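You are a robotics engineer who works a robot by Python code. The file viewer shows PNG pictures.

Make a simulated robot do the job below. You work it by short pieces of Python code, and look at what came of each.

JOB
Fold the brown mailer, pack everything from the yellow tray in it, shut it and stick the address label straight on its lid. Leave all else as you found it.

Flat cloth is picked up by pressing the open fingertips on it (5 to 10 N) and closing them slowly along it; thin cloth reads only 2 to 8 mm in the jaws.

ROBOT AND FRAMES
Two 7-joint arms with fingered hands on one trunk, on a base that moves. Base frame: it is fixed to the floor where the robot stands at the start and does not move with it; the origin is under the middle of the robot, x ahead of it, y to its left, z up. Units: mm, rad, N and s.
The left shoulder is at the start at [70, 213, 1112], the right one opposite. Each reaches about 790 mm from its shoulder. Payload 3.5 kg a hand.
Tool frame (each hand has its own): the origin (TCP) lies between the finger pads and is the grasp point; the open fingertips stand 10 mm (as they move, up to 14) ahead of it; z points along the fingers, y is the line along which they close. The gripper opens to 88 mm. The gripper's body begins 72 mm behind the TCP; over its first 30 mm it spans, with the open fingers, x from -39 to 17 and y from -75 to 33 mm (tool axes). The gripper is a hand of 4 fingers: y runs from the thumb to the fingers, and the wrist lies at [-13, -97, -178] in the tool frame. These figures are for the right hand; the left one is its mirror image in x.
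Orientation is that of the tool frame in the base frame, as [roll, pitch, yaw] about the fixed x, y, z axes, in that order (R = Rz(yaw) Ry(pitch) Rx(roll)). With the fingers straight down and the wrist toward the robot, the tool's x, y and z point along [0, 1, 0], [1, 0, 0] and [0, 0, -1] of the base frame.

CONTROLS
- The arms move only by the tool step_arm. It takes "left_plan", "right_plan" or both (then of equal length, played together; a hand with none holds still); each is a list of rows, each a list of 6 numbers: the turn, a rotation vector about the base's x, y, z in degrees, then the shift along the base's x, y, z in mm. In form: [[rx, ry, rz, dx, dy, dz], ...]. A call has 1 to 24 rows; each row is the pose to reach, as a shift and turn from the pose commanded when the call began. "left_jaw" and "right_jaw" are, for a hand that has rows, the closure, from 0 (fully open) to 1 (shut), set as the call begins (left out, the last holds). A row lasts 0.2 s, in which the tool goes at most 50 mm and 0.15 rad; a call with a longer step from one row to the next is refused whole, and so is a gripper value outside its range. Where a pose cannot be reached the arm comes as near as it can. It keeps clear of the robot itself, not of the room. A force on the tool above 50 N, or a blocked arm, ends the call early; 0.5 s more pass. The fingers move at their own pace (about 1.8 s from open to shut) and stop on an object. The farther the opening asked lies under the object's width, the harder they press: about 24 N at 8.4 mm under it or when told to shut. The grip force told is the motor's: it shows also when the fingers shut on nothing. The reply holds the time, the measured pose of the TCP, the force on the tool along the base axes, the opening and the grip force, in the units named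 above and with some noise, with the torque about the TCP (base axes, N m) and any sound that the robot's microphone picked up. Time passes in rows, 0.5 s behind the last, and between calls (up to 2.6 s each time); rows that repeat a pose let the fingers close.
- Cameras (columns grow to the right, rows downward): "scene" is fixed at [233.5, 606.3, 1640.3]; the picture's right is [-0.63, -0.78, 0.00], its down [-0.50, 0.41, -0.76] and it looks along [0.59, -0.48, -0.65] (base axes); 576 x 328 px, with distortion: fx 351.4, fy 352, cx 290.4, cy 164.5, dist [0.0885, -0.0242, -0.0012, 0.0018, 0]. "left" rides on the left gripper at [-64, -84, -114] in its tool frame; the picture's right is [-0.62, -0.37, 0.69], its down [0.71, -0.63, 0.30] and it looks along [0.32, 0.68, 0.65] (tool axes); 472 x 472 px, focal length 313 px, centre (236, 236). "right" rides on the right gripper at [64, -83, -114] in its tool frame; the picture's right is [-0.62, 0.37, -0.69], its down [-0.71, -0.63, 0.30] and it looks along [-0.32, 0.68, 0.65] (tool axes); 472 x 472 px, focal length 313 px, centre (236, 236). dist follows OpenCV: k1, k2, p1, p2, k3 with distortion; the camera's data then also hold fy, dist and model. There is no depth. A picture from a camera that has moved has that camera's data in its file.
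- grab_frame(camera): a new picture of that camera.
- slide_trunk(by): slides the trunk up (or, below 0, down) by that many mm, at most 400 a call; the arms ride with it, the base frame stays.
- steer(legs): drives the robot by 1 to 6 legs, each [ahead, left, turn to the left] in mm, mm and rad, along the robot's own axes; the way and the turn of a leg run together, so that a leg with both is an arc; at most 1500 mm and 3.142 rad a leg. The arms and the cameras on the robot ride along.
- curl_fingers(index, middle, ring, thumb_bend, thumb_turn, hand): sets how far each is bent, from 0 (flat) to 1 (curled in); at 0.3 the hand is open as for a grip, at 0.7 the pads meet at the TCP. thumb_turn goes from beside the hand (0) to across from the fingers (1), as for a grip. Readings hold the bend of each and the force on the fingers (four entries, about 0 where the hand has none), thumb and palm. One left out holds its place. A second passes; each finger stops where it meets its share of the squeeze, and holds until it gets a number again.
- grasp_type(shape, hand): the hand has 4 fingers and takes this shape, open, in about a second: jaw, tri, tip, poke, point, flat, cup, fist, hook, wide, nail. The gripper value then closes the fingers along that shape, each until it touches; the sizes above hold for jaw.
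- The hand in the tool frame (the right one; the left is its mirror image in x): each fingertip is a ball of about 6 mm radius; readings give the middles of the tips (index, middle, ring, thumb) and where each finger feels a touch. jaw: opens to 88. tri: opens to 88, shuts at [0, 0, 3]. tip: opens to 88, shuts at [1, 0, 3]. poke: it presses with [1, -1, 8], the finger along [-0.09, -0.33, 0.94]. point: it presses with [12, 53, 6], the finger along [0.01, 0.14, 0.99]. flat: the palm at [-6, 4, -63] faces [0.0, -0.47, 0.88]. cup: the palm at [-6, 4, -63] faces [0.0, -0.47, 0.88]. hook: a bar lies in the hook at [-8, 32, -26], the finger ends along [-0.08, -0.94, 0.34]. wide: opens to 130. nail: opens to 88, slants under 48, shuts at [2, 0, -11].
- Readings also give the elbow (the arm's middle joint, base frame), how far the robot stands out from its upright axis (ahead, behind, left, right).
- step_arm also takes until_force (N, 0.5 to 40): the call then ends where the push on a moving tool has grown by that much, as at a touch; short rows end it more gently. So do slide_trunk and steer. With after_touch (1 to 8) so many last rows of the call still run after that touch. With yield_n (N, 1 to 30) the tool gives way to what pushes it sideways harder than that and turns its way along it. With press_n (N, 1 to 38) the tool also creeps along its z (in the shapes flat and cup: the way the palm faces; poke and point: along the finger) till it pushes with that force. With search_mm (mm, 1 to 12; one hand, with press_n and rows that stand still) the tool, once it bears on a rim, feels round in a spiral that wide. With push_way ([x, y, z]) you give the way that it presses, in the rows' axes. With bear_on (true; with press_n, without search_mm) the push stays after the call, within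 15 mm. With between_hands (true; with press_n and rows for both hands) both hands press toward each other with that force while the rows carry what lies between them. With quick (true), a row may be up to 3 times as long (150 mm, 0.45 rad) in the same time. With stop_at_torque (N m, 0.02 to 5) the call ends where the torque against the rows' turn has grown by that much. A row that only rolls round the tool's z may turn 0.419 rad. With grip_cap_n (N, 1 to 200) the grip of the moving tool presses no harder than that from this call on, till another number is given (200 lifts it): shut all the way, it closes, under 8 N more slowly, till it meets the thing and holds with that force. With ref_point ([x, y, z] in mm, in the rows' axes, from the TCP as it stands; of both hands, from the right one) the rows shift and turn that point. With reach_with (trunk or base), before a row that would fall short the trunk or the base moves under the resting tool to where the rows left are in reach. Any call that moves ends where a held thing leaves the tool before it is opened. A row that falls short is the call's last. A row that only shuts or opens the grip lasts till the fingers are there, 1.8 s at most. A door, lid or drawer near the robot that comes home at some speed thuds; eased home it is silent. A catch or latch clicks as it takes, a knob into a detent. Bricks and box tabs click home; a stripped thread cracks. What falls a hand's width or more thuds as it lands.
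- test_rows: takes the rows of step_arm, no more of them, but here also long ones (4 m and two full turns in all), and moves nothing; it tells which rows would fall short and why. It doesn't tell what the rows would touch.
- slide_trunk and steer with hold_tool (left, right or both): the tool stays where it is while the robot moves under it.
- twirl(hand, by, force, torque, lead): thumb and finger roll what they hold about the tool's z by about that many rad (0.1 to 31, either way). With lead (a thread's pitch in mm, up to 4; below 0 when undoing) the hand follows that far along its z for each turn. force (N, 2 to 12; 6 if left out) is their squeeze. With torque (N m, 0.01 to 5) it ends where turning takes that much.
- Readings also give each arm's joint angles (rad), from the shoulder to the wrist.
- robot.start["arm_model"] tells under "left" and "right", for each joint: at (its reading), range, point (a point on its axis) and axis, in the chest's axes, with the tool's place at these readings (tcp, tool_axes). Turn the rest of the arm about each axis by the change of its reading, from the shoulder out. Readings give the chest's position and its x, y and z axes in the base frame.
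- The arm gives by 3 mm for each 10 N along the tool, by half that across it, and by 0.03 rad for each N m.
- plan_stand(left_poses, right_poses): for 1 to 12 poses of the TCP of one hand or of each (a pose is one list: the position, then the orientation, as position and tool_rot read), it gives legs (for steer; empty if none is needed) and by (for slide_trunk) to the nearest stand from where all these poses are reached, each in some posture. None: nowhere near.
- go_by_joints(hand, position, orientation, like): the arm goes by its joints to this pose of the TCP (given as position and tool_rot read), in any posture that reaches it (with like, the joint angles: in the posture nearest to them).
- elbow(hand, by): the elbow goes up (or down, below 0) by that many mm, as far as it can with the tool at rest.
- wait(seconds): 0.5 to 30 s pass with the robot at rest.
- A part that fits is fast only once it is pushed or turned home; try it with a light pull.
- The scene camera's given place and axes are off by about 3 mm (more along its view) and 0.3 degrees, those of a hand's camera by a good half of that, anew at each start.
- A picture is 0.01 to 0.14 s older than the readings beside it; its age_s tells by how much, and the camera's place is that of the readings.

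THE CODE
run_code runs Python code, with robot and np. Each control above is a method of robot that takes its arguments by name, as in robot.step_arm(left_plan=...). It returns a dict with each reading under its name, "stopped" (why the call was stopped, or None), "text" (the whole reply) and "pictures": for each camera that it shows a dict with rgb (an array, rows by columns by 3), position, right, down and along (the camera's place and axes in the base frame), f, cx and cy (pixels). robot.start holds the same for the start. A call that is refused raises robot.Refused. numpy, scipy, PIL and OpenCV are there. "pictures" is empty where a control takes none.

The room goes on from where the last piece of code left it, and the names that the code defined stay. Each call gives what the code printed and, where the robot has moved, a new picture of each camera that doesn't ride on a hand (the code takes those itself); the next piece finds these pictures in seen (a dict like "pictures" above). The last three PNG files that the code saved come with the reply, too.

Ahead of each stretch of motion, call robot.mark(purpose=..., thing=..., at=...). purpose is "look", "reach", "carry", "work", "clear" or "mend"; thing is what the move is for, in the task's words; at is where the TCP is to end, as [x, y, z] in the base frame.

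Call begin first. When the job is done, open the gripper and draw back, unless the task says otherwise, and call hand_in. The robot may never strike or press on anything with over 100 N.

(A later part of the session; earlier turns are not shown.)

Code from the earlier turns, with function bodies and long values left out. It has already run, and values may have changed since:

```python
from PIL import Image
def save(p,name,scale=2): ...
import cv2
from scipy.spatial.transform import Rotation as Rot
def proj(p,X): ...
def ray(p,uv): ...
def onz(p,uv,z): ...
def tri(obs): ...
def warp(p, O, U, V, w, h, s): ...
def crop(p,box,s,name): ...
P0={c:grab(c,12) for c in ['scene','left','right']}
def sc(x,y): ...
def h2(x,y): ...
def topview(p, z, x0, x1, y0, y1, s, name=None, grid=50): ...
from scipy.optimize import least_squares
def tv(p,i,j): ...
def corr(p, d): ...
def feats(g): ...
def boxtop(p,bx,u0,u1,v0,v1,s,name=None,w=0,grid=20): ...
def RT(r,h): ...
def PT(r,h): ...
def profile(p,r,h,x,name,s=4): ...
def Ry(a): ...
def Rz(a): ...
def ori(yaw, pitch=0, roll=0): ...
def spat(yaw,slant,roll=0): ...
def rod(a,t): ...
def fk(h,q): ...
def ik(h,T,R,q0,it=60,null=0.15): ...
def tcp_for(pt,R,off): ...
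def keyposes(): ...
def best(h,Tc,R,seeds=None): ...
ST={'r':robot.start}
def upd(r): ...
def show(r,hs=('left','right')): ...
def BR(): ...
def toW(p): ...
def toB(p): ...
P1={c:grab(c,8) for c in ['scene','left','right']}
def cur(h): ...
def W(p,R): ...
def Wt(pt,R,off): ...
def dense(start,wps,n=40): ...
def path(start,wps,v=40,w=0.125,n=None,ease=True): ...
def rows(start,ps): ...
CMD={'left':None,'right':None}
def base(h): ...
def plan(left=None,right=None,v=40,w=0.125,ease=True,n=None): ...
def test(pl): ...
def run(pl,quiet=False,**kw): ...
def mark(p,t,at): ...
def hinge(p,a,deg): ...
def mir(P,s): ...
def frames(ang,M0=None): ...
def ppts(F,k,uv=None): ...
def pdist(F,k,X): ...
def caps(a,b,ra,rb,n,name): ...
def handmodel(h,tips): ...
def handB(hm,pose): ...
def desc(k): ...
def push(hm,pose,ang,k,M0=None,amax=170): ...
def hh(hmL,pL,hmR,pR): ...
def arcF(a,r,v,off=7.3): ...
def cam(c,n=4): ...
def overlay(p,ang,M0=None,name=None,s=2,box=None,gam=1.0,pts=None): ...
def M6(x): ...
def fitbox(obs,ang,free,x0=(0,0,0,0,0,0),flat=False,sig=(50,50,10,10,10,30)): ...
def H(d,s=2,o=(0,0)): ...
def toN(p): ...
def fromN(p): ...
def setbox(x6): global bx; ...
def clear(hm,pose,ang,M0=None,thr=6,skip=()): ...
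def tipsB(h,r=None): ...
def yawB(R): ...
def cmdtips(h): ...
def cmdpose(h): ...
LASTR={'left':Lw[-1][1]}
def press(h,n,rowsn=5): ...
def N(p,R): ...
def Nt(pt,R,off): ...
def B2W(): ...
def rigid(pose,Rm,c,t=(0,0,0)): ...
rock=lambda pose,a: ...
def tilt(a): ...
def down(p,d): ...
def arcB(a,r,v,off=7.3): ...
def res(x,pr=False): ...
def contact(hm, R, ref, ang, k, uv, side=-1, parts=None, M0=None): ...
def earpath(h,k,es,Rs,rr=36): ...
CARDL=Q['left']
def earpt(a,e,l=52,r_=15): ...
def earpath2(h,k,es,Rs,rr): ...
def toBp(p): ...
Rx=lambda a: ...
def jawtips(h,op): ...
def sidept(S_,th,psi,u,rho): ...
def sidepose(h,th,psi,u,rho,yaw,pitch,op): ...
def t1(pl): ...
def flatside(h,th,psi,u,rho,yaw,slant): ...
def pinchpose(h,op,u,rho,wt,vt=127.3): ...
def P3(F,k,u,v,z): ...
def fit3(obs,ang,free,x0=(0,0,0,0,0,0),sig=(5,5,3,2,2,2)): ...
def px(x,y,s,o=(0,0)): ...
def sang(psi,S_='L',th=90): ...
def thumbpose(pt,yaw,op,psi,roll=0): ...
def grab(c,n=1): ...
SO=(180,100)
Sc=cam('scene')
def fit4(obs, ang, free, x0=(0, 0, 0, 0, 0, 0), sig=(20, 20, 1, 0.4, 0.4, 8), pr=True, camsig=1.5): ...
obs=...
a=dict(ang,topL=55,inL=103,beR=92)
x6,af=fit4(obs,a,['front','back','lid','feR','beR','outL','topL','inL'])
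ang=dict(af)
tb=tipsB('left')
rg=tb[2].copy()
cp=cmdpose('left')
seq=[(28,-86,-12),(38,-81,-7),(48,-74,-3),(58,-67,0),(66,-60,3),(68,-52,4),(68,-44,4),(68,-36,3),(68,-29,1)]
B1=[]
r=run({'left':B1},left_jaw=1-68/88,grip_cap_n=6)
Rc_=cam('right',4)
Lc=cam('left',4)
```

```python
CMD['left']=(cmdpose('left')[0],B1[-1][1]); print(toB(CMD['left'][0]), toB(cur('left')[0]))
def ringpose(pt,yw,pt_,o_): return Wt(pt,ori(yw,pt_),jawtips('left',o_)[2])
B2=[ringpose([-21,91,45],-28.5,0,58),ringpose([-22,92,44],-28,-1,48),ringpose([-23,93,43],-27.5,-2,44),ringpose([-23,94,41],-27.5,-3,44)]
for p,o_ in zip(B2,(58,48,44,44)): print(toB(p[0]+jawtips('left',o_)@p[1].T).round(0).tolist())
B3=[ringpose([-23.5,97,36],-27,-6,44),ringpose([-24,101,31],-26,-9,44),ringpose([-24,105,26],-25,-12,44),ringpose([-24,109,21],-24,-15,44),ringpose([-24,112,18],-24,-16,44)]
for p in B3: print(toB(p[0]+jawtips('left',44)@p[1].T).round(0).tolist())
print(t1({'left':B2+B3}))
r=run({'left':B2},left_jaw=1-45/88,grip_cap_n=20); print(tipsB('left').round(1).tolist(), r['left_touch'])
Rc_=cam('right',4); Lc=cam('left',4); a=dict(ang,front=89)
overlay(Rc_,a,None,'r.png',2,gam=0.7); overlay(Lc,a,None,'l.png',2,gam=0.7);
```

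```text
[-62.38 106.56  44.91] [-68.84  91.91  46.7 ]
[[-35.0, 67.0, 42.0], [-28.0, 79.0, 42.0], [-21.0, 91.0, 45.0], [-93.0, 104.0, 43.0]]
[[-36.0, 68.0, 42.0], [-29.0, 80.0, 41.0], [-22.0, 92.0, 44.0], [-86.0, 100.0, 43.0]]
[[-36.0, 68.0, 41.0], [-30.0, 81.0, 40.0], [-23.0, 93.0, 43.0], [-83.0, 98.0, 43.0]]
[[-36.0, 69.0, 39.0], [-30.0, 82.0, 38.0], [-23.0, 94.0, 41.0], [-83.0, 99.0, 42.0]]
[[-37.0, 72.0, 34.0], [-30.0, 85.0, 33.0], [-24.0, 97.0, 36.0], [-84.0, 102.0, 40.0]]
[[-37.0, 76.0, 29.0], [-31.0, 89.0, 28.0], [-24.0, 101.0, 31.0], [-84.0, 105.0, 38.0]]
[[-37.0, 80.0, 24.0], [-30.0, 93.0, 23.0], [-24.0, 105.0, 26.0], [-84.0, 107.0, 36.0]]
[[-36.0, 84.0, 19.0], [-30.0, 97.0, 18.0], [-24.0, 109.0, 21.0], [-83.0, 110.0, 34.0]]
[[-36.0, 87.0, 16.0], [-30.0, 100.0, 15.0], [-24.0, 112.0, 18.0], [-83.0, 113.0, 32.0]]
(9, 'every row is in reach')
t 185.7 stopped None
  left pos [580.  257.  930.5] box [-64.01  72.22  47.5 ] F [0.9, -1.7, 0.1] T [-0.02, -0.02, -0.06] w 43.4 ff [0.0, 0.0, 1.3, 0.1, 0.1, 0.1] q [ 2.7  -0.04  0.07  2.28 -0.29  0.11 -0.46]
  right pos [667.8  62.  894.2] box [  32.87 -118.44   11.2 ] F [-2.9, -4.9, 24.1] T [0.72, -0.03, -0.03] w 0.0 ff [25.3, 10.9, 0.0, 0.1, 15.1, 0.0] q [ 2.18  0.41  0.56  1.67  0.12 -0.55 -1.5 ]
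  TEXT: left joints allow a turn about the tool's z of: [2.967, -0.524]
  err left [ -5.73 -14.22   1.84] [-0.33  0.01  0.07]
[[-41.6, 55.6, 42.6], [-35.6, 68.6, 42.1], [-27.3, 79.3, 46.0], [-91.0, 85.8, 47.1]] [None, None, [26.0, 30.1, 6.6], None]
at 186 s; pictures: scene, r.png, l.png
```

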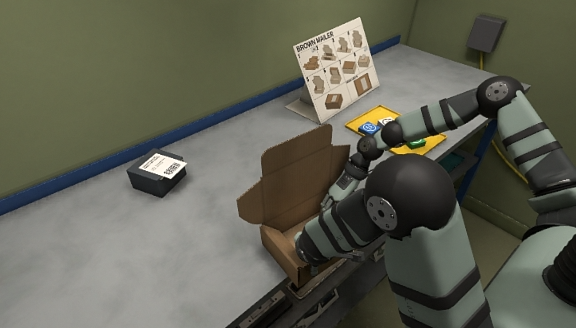

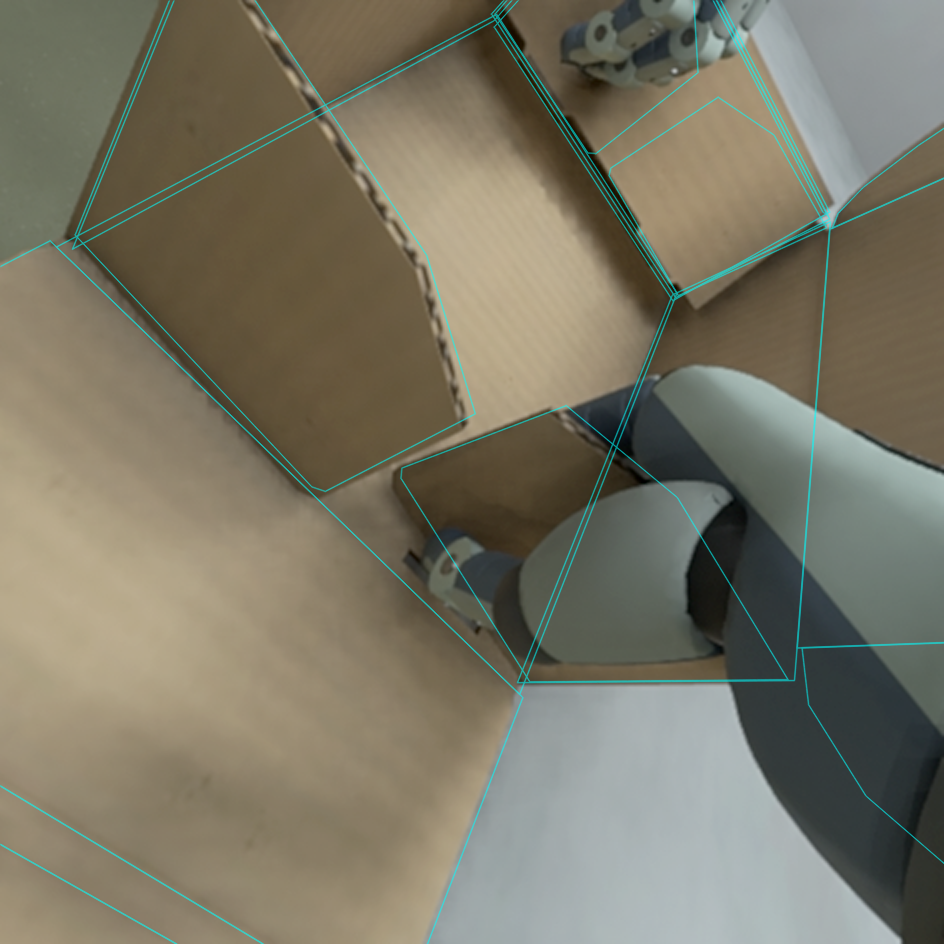

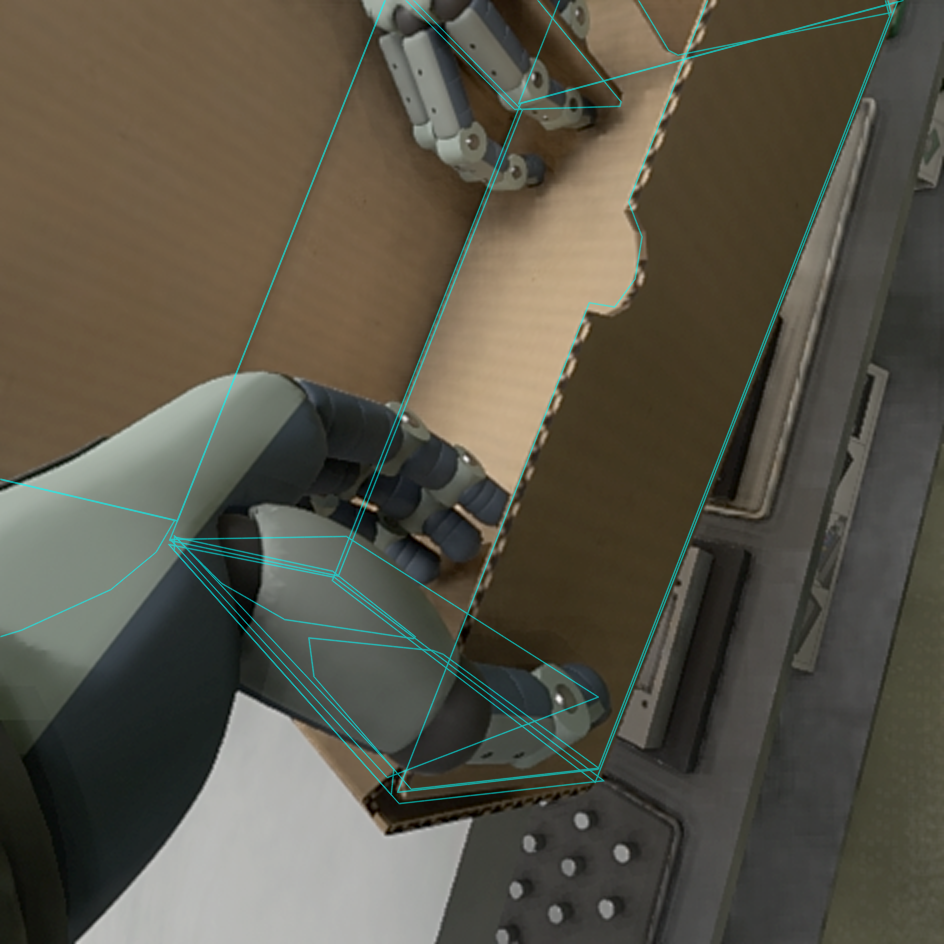

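```python
_run0=run
def run(pl,quiet=False,**kw):
    r=_run0(pl,quiet,**kw)
    for h,ps in pl.items(): LASTR[h]=ps[-1][1] if r['stopped'] is None else RT(r,h)
    return r
def sync(h):
    CMD[h]=cmdpose(h); d=(cur(h)[0]-CMD[h][0])@BR(); print('sync',h,'meas-cmd',d.round(1)); 
    if np.linalg.norm(d)>6 and np.linalg.norm(ST['r'][h+'_ft_force'])<6: raise Exception('offset?')
LASTR['left']=B2[-1][1]; sync('left')
B3=[ringpose([-27,85,38],-27.5,-4,44),ringpose([-26.5,92,32],-27,-7,44),ringpose([-26.5,99,27],-26,-9,44),ringpose([-26.5,104,22],-25,-11,44),ringpose([-26.5,108,18],-24,-12,44),ringpose([-26.5,111,15],-24,-12,44)]
mark('work','left inner wall tabs of the brown mailer',B3[-1][0])
r=run({'left':B3},until_force=7); print(tipsB('left').round(1).tolist(), r['left_touch'])
Rc_=cam('right',8); Lc=cam('left',4); a=dict(ang,front=89,topL=90,inL=90)
overlay(Rc_,None,None,'r.png',6,(240,0,440,165),gam=0.6); overlay(Lc,a,None,'l.png',2,gam=0.7);
```

```text
sync left meas-cmd [ 0.7 -1.1  1.2]
t 187.6 stopped None
  left pos [581.3 281.7 908.6] box [-63.87  96.95  25.6 ] F [-2.5, -5.4, 3.8] T [0.05, -0.15, -0.07] w 44.8 ff [0.0, 0.0, 4.2, 0.0, 2.3, 0.1] q [ 2.62 -0.07  0.04  2.17 -0.23 -0.05 -0.4 ]
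  right pos [667.7  61.8 894.3] box [  32.78 -118.64   11.3 ] F [-0.7, -3.8, 22.6] T [0.73, 0.01, -0.1] w 0.0 ff [25.3, 9.9, 0.0, 0.0, 14.7, 0.1] q [ 2.18  0.41  0.56  1.66  0.12 -0.55 -1.5 ]
  TEXT: left joints allow a turn about the tool's z of: [3.316, -0.524]
  err left [-3.6  -3.91  1.65] [ 0.13 -0.12 -0.22]
[[-41.5, 82.1, 16.4], [-36.4, 95.5, 16.1], [-28.2, 106.0, 19.8], [-91.4, 108.9, 29.3]] [None, None, [26.2, 26.9, -0.4], [1.3, -27.7, -42.1]]
at 188 s; pictures: scene, r.png, l.png
```

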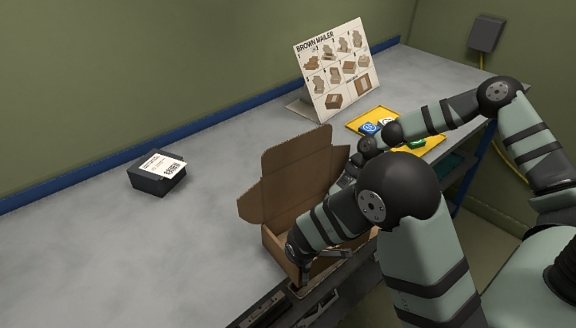

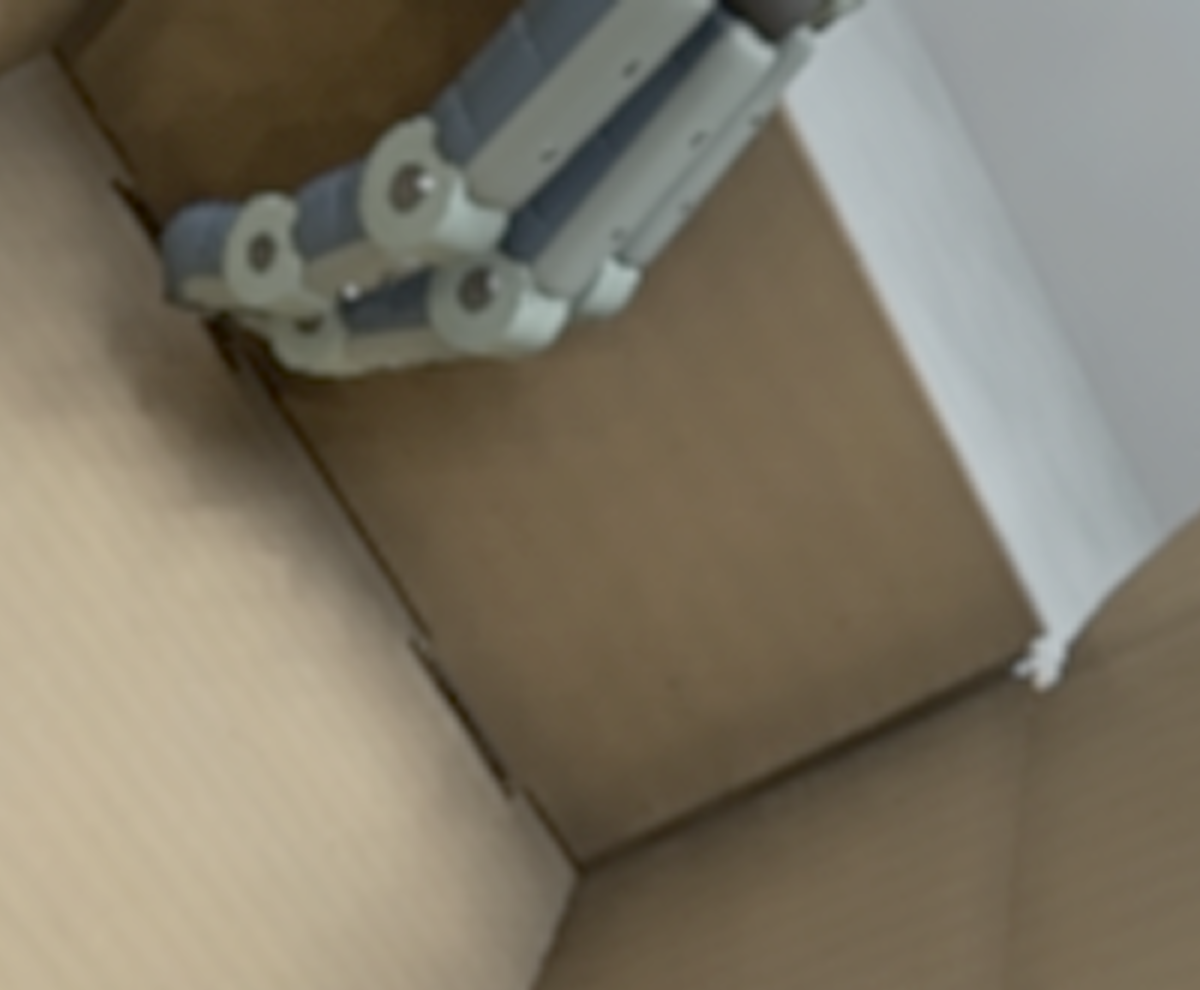

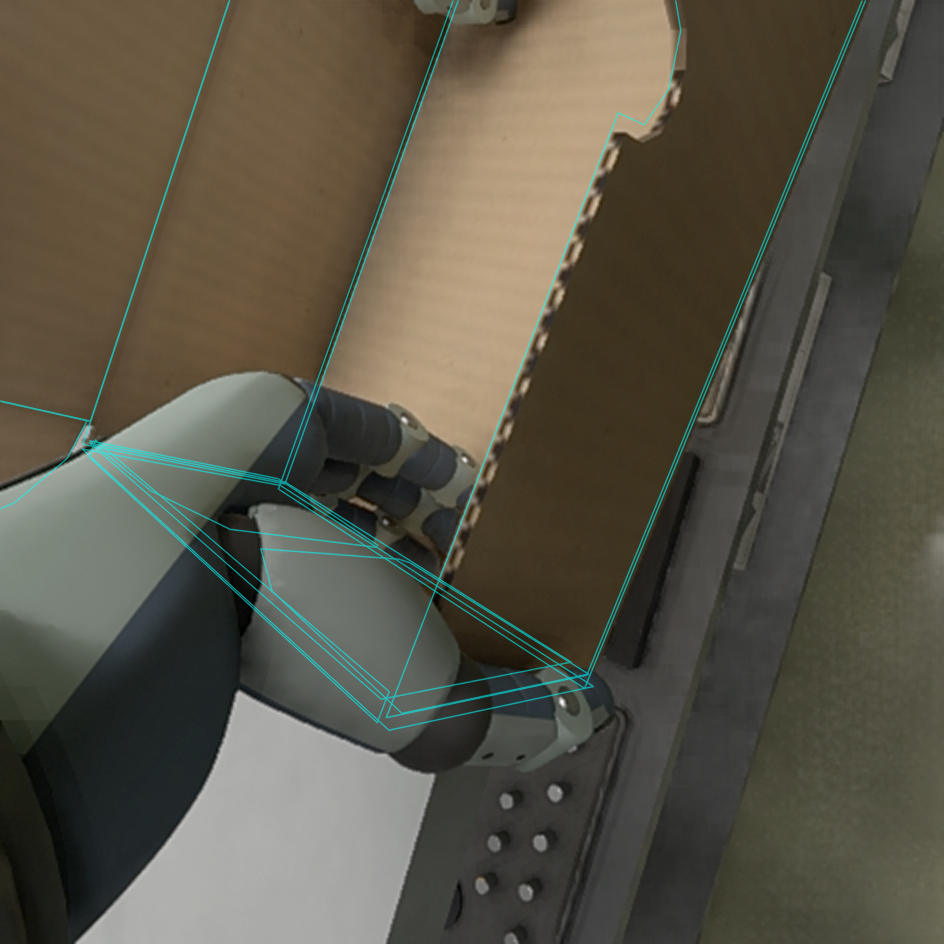

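```python
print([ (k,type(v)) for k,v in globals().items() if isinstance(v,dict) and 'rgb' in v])
print(type(CARDL), type(P0), type(P1))
def asrgb(x): return x['rgb'] if isinstance(x,dict) else x
Image.fromarray(cv2.resize(asrgb(CARDL),None,fx=2,fy=2,interpolation=cv2.INTER_CUBIC)).save('a.png')
Image.fromarray(cv2.resize(P0['right']['rgb'],None,fx=2,fy=2,interpolation=cv2.INTER_CUBIC)).save('b.png')
S9=cam('scene',20); overlay(S9,None,None,'c.png',11,(285,10,390,125));
```

```text
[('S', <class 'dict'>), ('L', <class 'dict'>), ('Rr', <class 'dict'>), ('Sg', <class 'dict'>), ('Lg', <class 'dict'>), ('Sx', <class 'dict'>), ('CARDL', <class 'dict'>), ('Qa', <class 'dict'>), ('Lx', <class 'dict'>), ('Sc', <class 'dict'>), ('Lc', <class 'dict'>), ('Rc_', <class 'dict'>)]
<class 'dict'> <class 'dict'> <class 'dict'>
at 188 s; pictures: a.png, b.png, c.png
```

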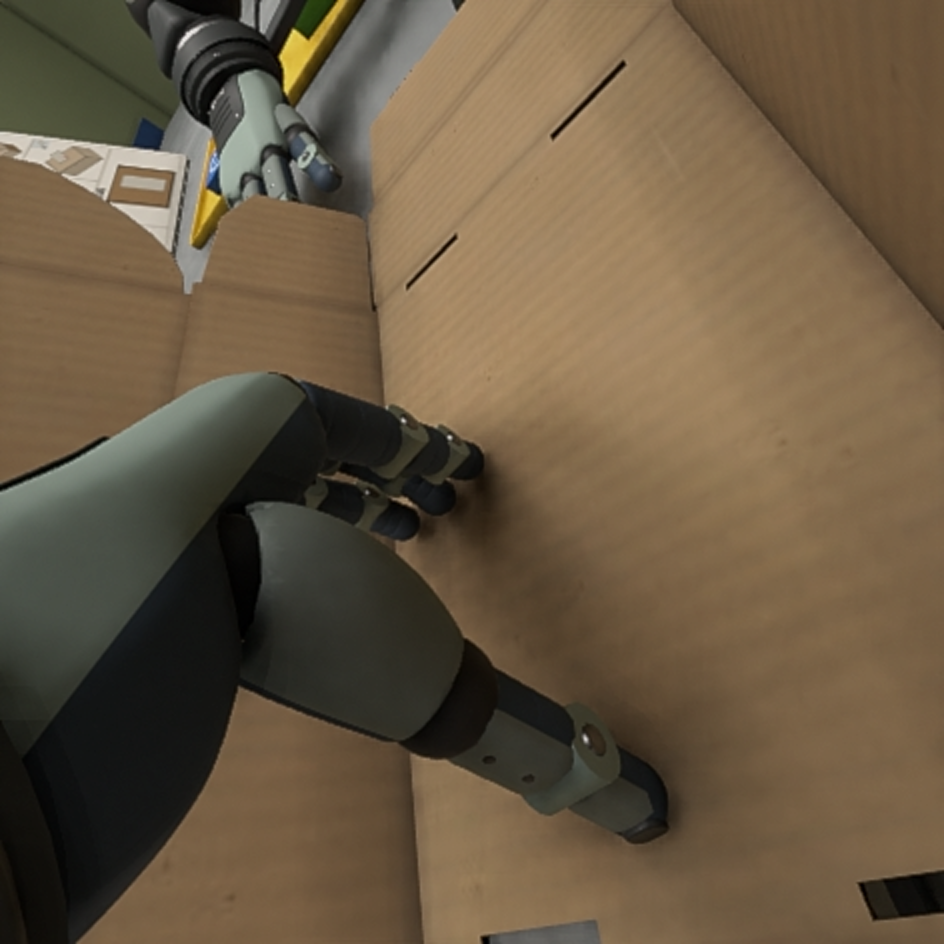

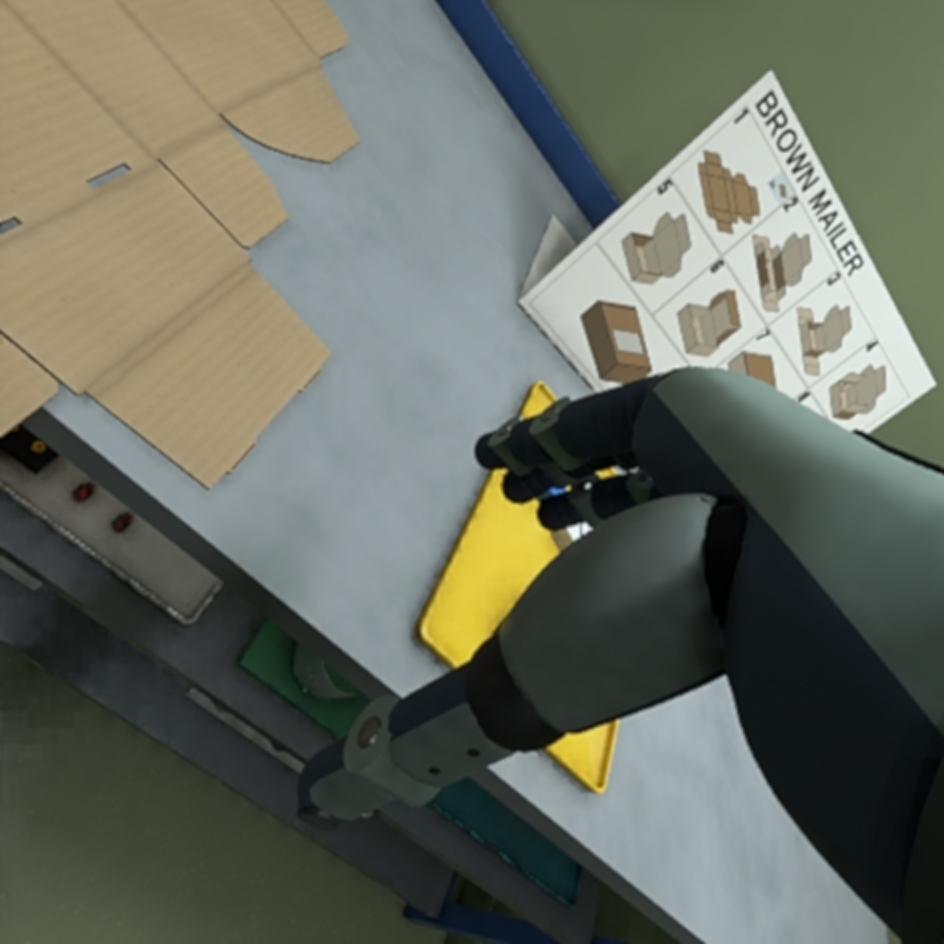

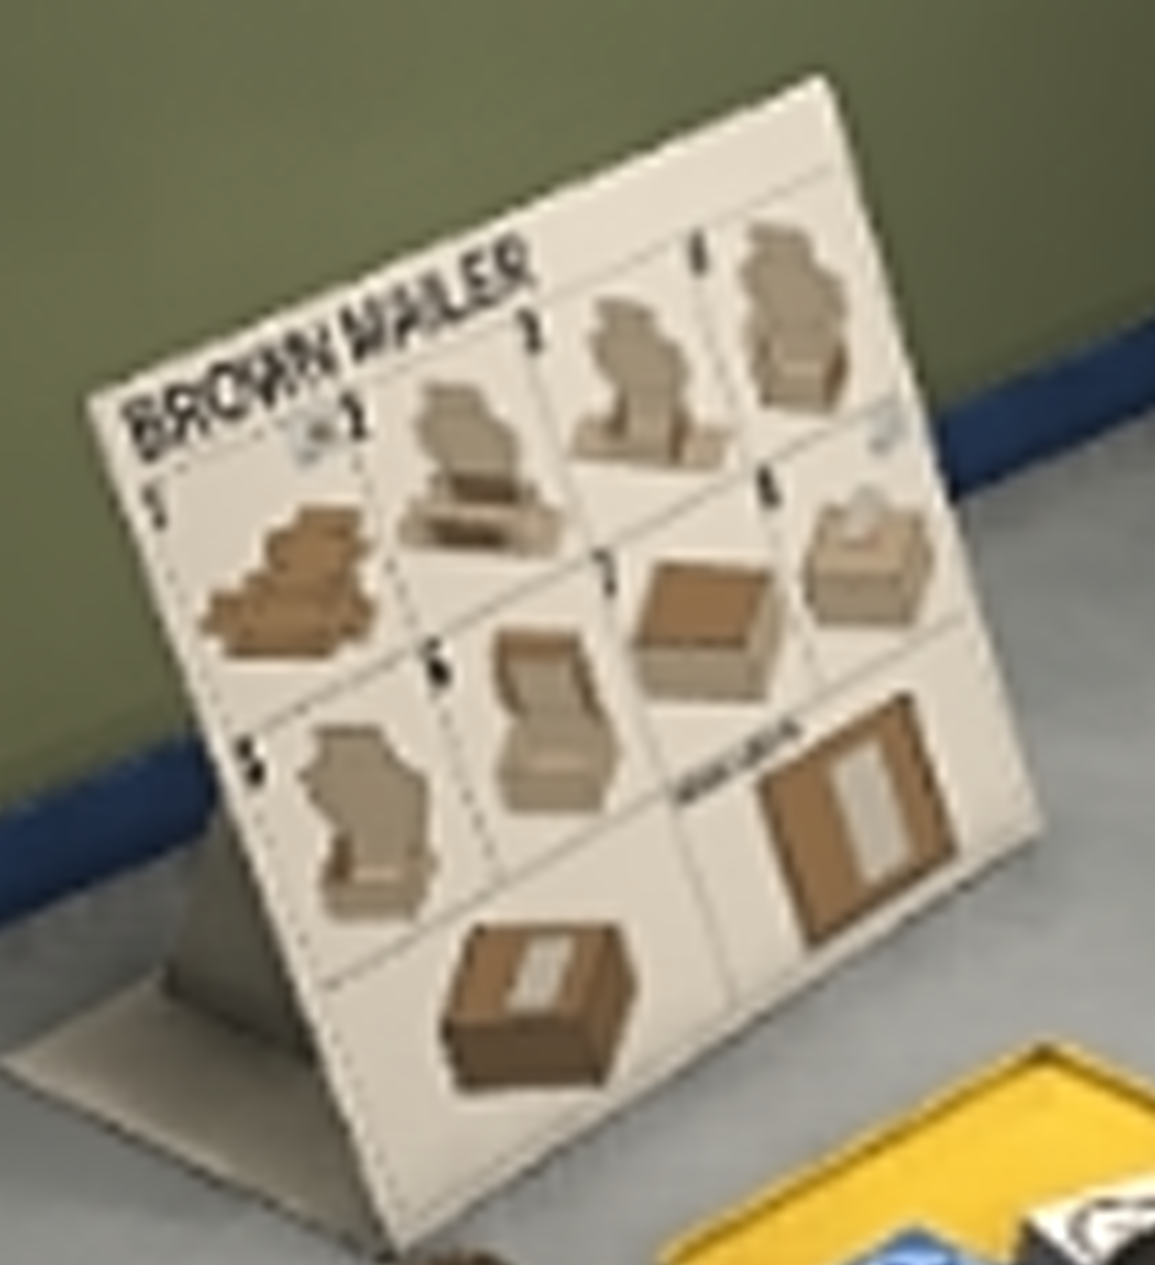

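```python
sync('left')
C1=[ringpose([-27,109,20],-30,-8,45),ringpose([-27,108,22],-37.5,-4,45),ringpose([-27,107.5,23],-45.5,-1,45),ringpose([-27,107,24],-53.5,0,45),ringpose([-27,107,24],-61.5,1,45)]
C2=[ringpose([-27,106.5,24],-69,4,38),ringpose([-27,106.5,24],-76,8,29),ringpose([-27,106.5,24],-83,12,20),ringpose([-27,106.5,24],-89,16,12),ringpose([-27,106.5,24],-90,17,10)]
a=dict(ang,front=90,topL=60,inL=120)
for p,o_ in zip(C1+C2,[45]*5+[38,29,20,12,10]):
    tj=jawtips('left',o_); print(toB(p[0]+tj@p[1].T)[[0,3]].round(0).tolist(),[c for c in clear(handmodel('left',tj),p,a,thr=5) if 'ring ' not in c and 'fe' not in c])
print(t1({'left':C1+C2}))
r=run({'left':C1}); print(tipsB('left').round(1).tolist(), r['left_touch'])
if r['stopped'] is None:
    r=run({'left':C2+[C2[-1]]*3},left_jaw=1.0,grip_cap_n=8); print(tipsB('left').round(1).tolist(), r['left_touch'],r['left_grasp_force'])
Rc_=cam('right',8); Lc=cam('left',4)
overlay(Rc_,None,None,'r.png',6,(240,0,440,165),gam=0.6); overlay(Lc,a,None,'l.png',2,gam=0.7);
```

```text
sync left meas-cmd [-3.3 -3.7  2.1]
[[-42.0, 85.0, 18.0], [-88.0, 117.0, 26.0]] ['front:thumb1 -5@(-160,104)', 'outL:ring1 -2@(-19,198)', 'topL:ring1 -7@(-19,203)', 'inL:ring1 -8@(-19,199)']
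[[-45.0, 86.0, 20.0], [-86.0, 124.0, 24.0]] ['front:thumb1 -3@(-158,113)', 'outL:thumb1 -3@(-86,200)', 'topL:ring1 -6@(-22,204)', 'inL:ring1 -6@(-20,203)']
[[-47.0, 88.0, 21.0], [-83.0, 132.0, 22.0]] ['front:thumb1 -1@(-157,123)', 'outL:thumb1 -3@(-87,198)', 'topL:ring1 -6@(-22,202)', 'inL:ring1 -7@(-22,202)']
[[-50.0, 91.0, 21.0], [-79.0, 139.0, 22.0]] ['front:thumb1 4@(-166,128)', 'outL:ring1 -1@(-23,195)', 'topL:ring1 -6@(-23,203)', 'inL:ring1 -6@(-23,201)']
[[-52.0, 94.0, 21.0], [-74.0, 146.0, 21.0]] ['outL:ring1 -1@(-23,195)', 'topL:ring1 -6@(-23,203)', 'inL:ring1 -7@(-23,201)']
[[-53.0, 97.0, 21.0], [-66.0, 145.0, 19.0]] ['outL:ring1 -0@(-23,195)', 'topL:ring1 -5@(-24,204)', 'inL:ring1 -5@(-23,201)']
[[-54.0, 100.0, 21.0], [-59.0, 140.0, 16.0]] ['outL:ring1 1@(-23,195)', 'topL:ring1 -5@(-23,205)', 'inL:ring1 -5@(-23,201)']
[[-55.0, 103.0, 21.0], [-54.0, 134.0, 15.0]] ['outL:ring1 1@(-23,201)', 'topL:ring1 -4@(-23,205)', 'inL:ring1 -5@(-23,195)']
[[-55.0, 106.0, 21.0], [-50.0, 129.0, 15.0]] ['outL:index1 0@(-59,194)', 'topL:index1 -5@(-60,205)', 'inL:index1 -5@(-60,195)']
[[-55.0, 106.0, 21.0], [-50.0, 127.0, 16.0]] ['outL:index1 -0@(-59,194)', 'topL:index1 -5@(-59,204)', 'inL:index1 -6@(-59,202)']
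(10, 'every row is in reach')
t 189.1 stopped None
  left pos [582.7 305.2 909.6] box [-63.58 120.49  26.6 ] F [-0.7, -2.8, -1.2] T [0.0, 0.06, -0.08] w 44.6 ff [0.1, 0.1, 2.8, 0.1, 0.0, 0.0] q [ 2.52  0.23 -0.13  2.08 -0.56 -0.26 -1.24]
  right pos [667.9  62.2 894.3] box [  32.96 -118.23   11.3 ] F [-2.9, -3.8, 24.0] T [0.7, 0.02, -0.04] w 0.0 ff [25.8, 10.4, 0.0, 0.0, 15.1, 0.0] q [ 2.18  0.41  0.56  1.67  0.12 -0.55 -1.5 ]
  TEXT: left joints allow a turn about the tool's z of: [2.269, -1.222]
  err left [-2.74 -0.63 -0.1 ] [ 0.51  0.37 -0.25]
[[-54.3, 93.9, 23.3], [-42.0, 101.3, 22.8], [-28.8, 105.9, 27.0], [-77.7, 146.3, 23.9]] [None, None, [26.0, 26.5, 0.6], None]
t 191.8 stopped None
  left pos [596.3 302.9 905.2] box [-49.88 118.83  22.2 ] F [-2.0, 0.1, -0.6] T [0.25, -0.06, 0.06] w 19.6 ff [6.2, 0.0, 0.0, 0.0, 5.6, 0.0] q [ 2.23  0.43 -0.04  1.7  -0.86 -0.74 -1.48]
  right pos [667.9  62.4 894.3] box [  32.95 -118.03   11.3 ] F [-2.2, -4.7, 23.2] T [0.7, -0.03, -0.08] w 0.0 ff [25.2, 11.0, 0.0, 0.1, 15.5, 0.0] q [ 2.18  0.41  0.56  1.67  0.12 -0.55 -1.5 ]
  TEXT: left joints allow a turn about the tool's z of: [2.094, -5.585]
  err left [0.12 1.49 0.35] [ 0.64 -0.03  0.23]
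[[-54.8, 100.1, 24.2], [-40.9, 96.9, 25.8], [-26.4, 93.5, 29.6], [-49.9, 125.0, 18.7]] [[-8.3, 21.8, -51.1], None, None, [0.4, -2.8, 2.7]] 7.6
at 192 s; pictures: scene, r.png, l.png
```

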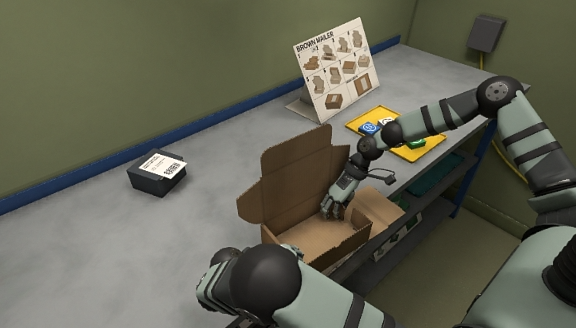

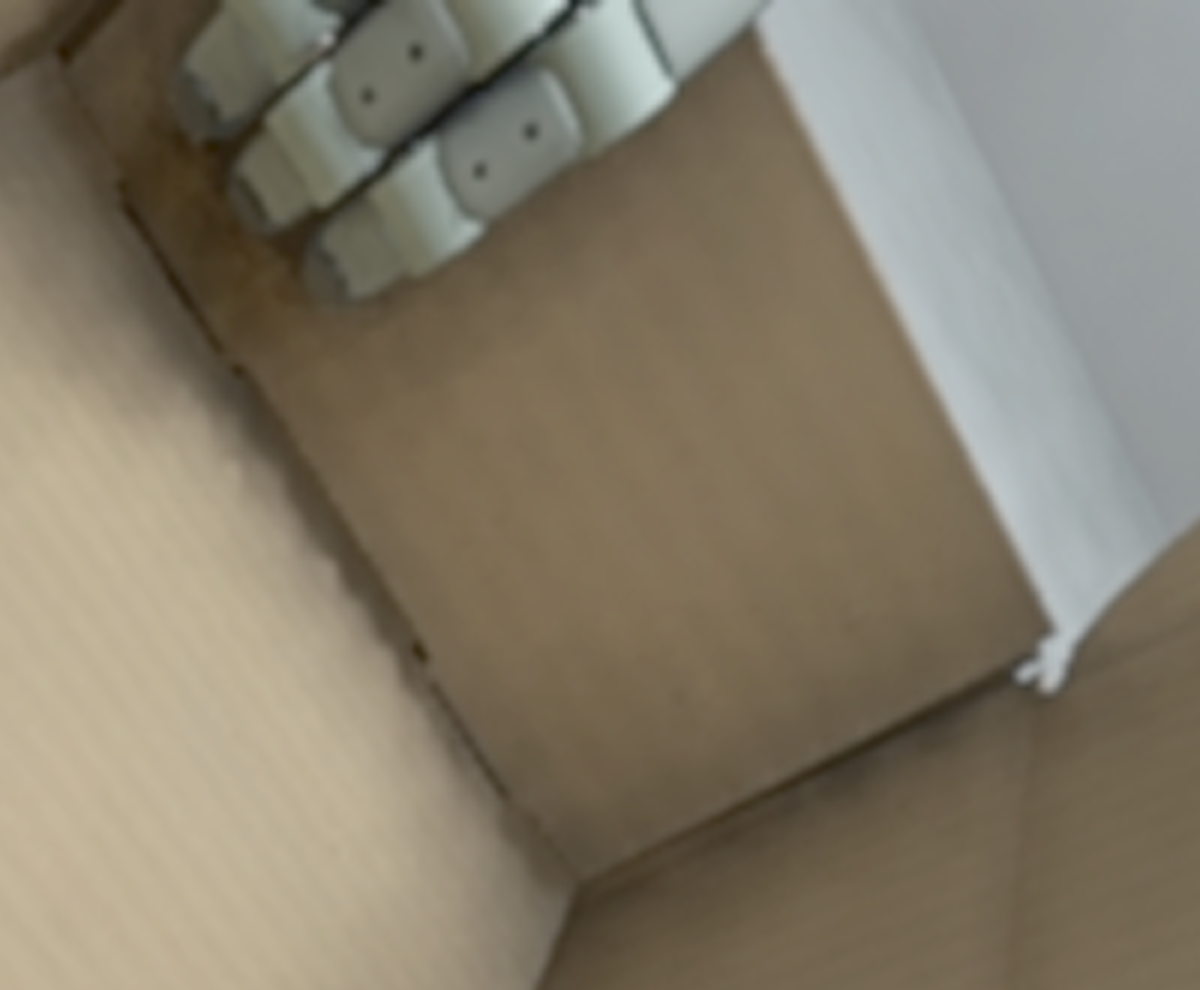

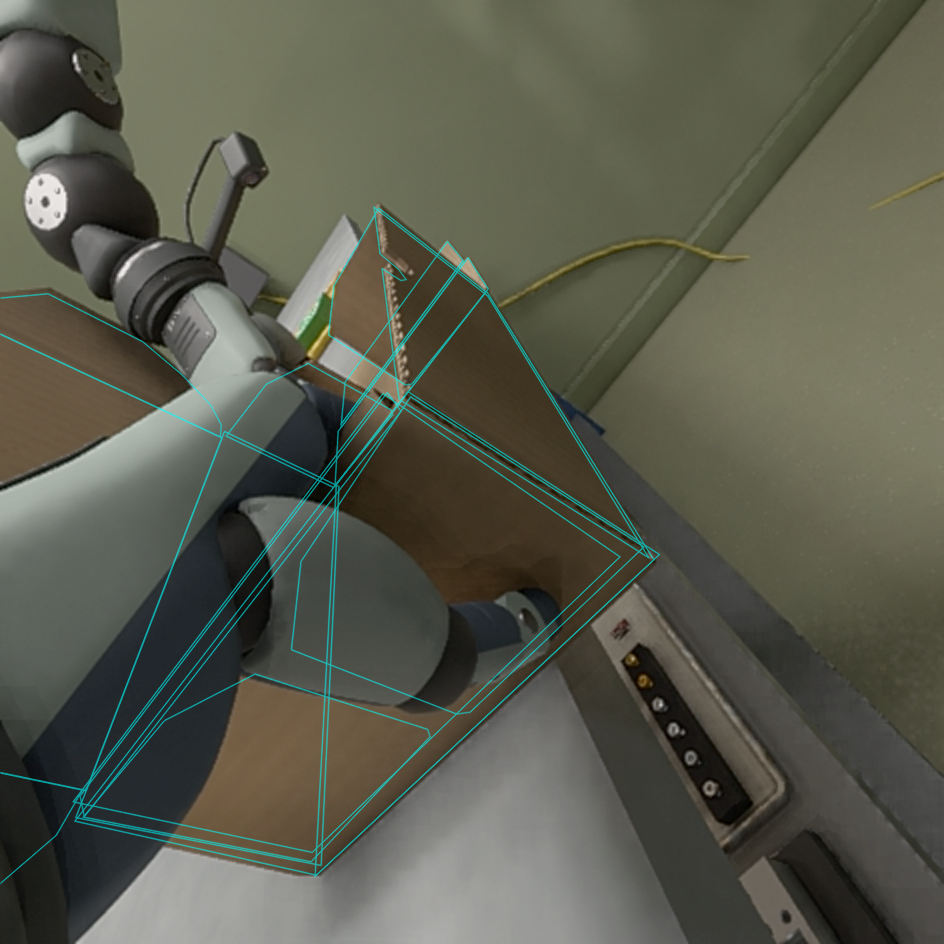

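```python
overlay(Lc,None,None,'l.png',6,(60,160,260,330),gam=0.45)
T,R=cur('left')
for xx in (-17,-10,0):
    print('x',xx)
    for uv in [(306,388),(322,412),(327,440),(322,468),(290,480),(262,494),(235,508),(218,530),(222,570),(238,630)]:
        d=ray(Lc,px(*uv,2)); d=np.array(d).reshape(-1)[-3:]; o=(Lc['position']-T)@R; dd=d@R; t=(xx-o[0])/dd[0]; print('   ',uv,(o+t*dd).round(0))
```

```text
x -17
    (306, 388) [-17.  23. -64.]
    (322, 412) [-17.  16. -62.]
    (327, 440) [-17.   7. -63.]
    (322, 468) [-17.  -3. -66.]
    (290, 480) [-17.  -9. -73.]
    (262, 494) [-17. -14. -78.]
    (235, 508) [-17. -19. -83.]
    (218, 530) [-17. -24. -86.]
    (222, 570) [-17. -30. -86.]
    (238, 630) [-17. -38. -85.]
x -10
    (306, 388) [-10.  39. -56.]
    (322, 412) [-10.  31. -54.]
    (327, 440) [-10.  20. -55.]
    (322, 468) [-10.   9. -59.]
    (290, 480) [-10.   2. -67.]
    (262, 494) [-10.  -4. -73.]
    (235, 508) [-10. -10. -78.]
    (218, 530) [-10. -15. -81.]
    (222, 570) [-10. -23. -81.]
    (238, 630) [-10. -32. -80.]
x 0
    (306, 388) [  0.  61. -45.]
    (322, 412) [ -0.  51. -43.]
    (327, 440) [  0.  39. -44.]
    (322, 468) [  0.  26. -49.]
    (290, 480) [  0.  17. -58.]
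    (262, 494) [  0.  10. -65.]
    (235, 508) [  0.   4. -71.]
    (218, 530) [  0.  -3. -75.]
    (222, 570) [  0. -12. -75.]
    (238, 630) [ -0. -23. -74.]
at 192 s; pictures: l.png
```

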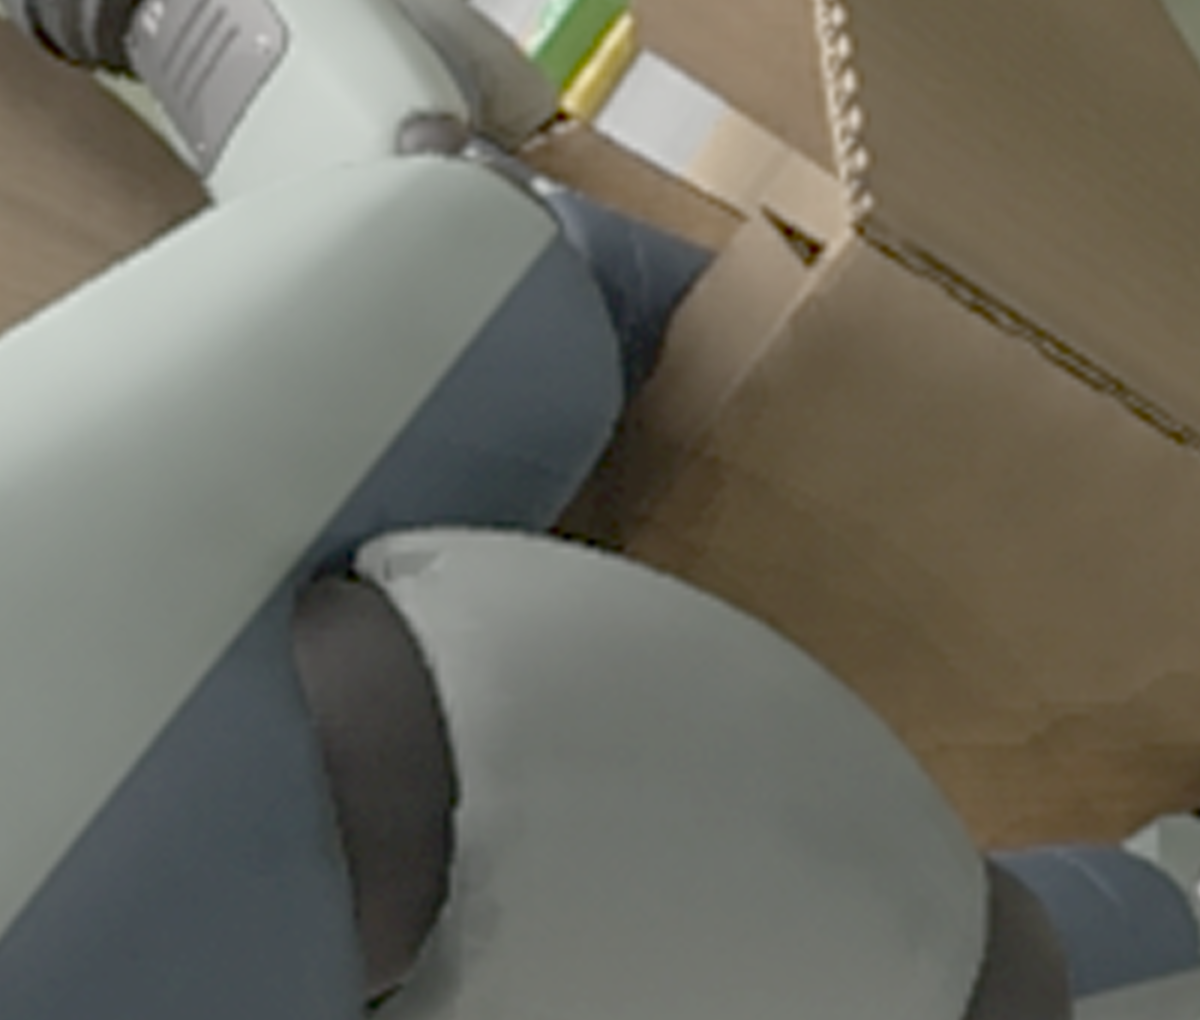

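```python
sync('left')
D1=[W([-50,116.8,23],ori(-90,13)),W([-50,115.8,23],ori(-90,9.5))]
r=run({'left':D1+[D1[-1]]*2},left_jaw=1.0,grip_cap_n=12); print(tipsB('left').round(1).tolist(), r['left_touch'],r['left_grasp_force'])
D2=[W([-50,115.8,w_],ori(-90,9.5)) for w_ in (20,17,14,11,8,6)]
r=run({'left':D2},until_force=22); print(tipsB('left').round(1).tolist(), r['left_touch'],r['left_grasp_force'])
Rc_=cam('right',8); Lc=cam('left',4)
overlay(Rc_,None,None,'r.png',6,(240,0,440,165),gam=0.6); overlay(Lc,None,None,'l.png',5,(100,160,340,400),gam=0.6);
```

```text
sync left meas-cmd [0.4 1.2 0. ]
t 193.1 stopped None
  left pos [596.2 303.6 904.8] box [-50.02 119.53  21.8 ] F [-2.2, 8.6, 0.0] T [-0.01, 0.04, 0.02] w 17.2 ff [2.3, 0.0, 0.1, 0.0, 9.3, 0.0] q [ 2.3   0.33 -0.07  1.74 -0.79 -0.69 -1.48]
  right pos [666.2  63.5 894.6] box [  31.2  -117.01   11.6 ] F [-2.5, -7.0, 24.3] T [0.74, -0.08, -0.04] w 0.0 ff [24.7, 12.4, 0.0, 0.0, 16.4, 0.0] q [ 2.18  0.41  0.56  1.67  0.12 -0.55 -1.5 ]
  TEXT: left joints allow a turn about the tool's z of: [1.92, -2.269]
  err left [-0.02  3.73 -1.2 ] [0.47 0.04 0.18]
[[-54.5, 104.2, 21.7], [-41.3, 100.1, 22.8], [-27.3, 98.6, 24.9], [-49.7, 124.0, 19.2]] [[-5.2, 11.5, 2.2], None, None, [0.4, -1.0, 2.1]] 12.6
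t 194.7 stopped None
  left pos [597.1 304.7 897. ] box [-49.17 120.67  14.  ] F [-0.9, 12.4, 17.9] T [0.04, 0.05, 0.0] w 18.8 ff [3.4, 0.0, 0.4, 0.0, 15.8, 5.4] q [ 2.27  0.33 -0.07  1.73 -0.79 -0.68 -1.49]
  right pos [666.1  63.5 894.6] box [  31.1  -117.02   11.6 ] F [-0.1, -7.3, 24.0] T [0.73, -0.06, -0.08] w 0.0 ff [24.4, 12.0, 0.1, 0.0, 16.1, 0.0] q [ 2.18  0.41  0.56  1.66  0.12 -0.55 -1.5 ]
  TEXT: left joints allow a turn about the tool's z of: [1.92, -2.269]
  err left [0.83 4.87 8.  ] [ 0.28 -0.36  0.23]
[[-54.0, 106.4, 14.4], [-40.4, 101.2, 15.1], [-25.8, 105.2, 16.6], [-50.3, 124.2, 13.2]] [[-5.7, 10.3, 1.1], None, [24.6, 18.9, -60.6], [-1.0, -0.1, 0.9]] 11.9
at 195 s; pictures: scene, r.png, l.png
```

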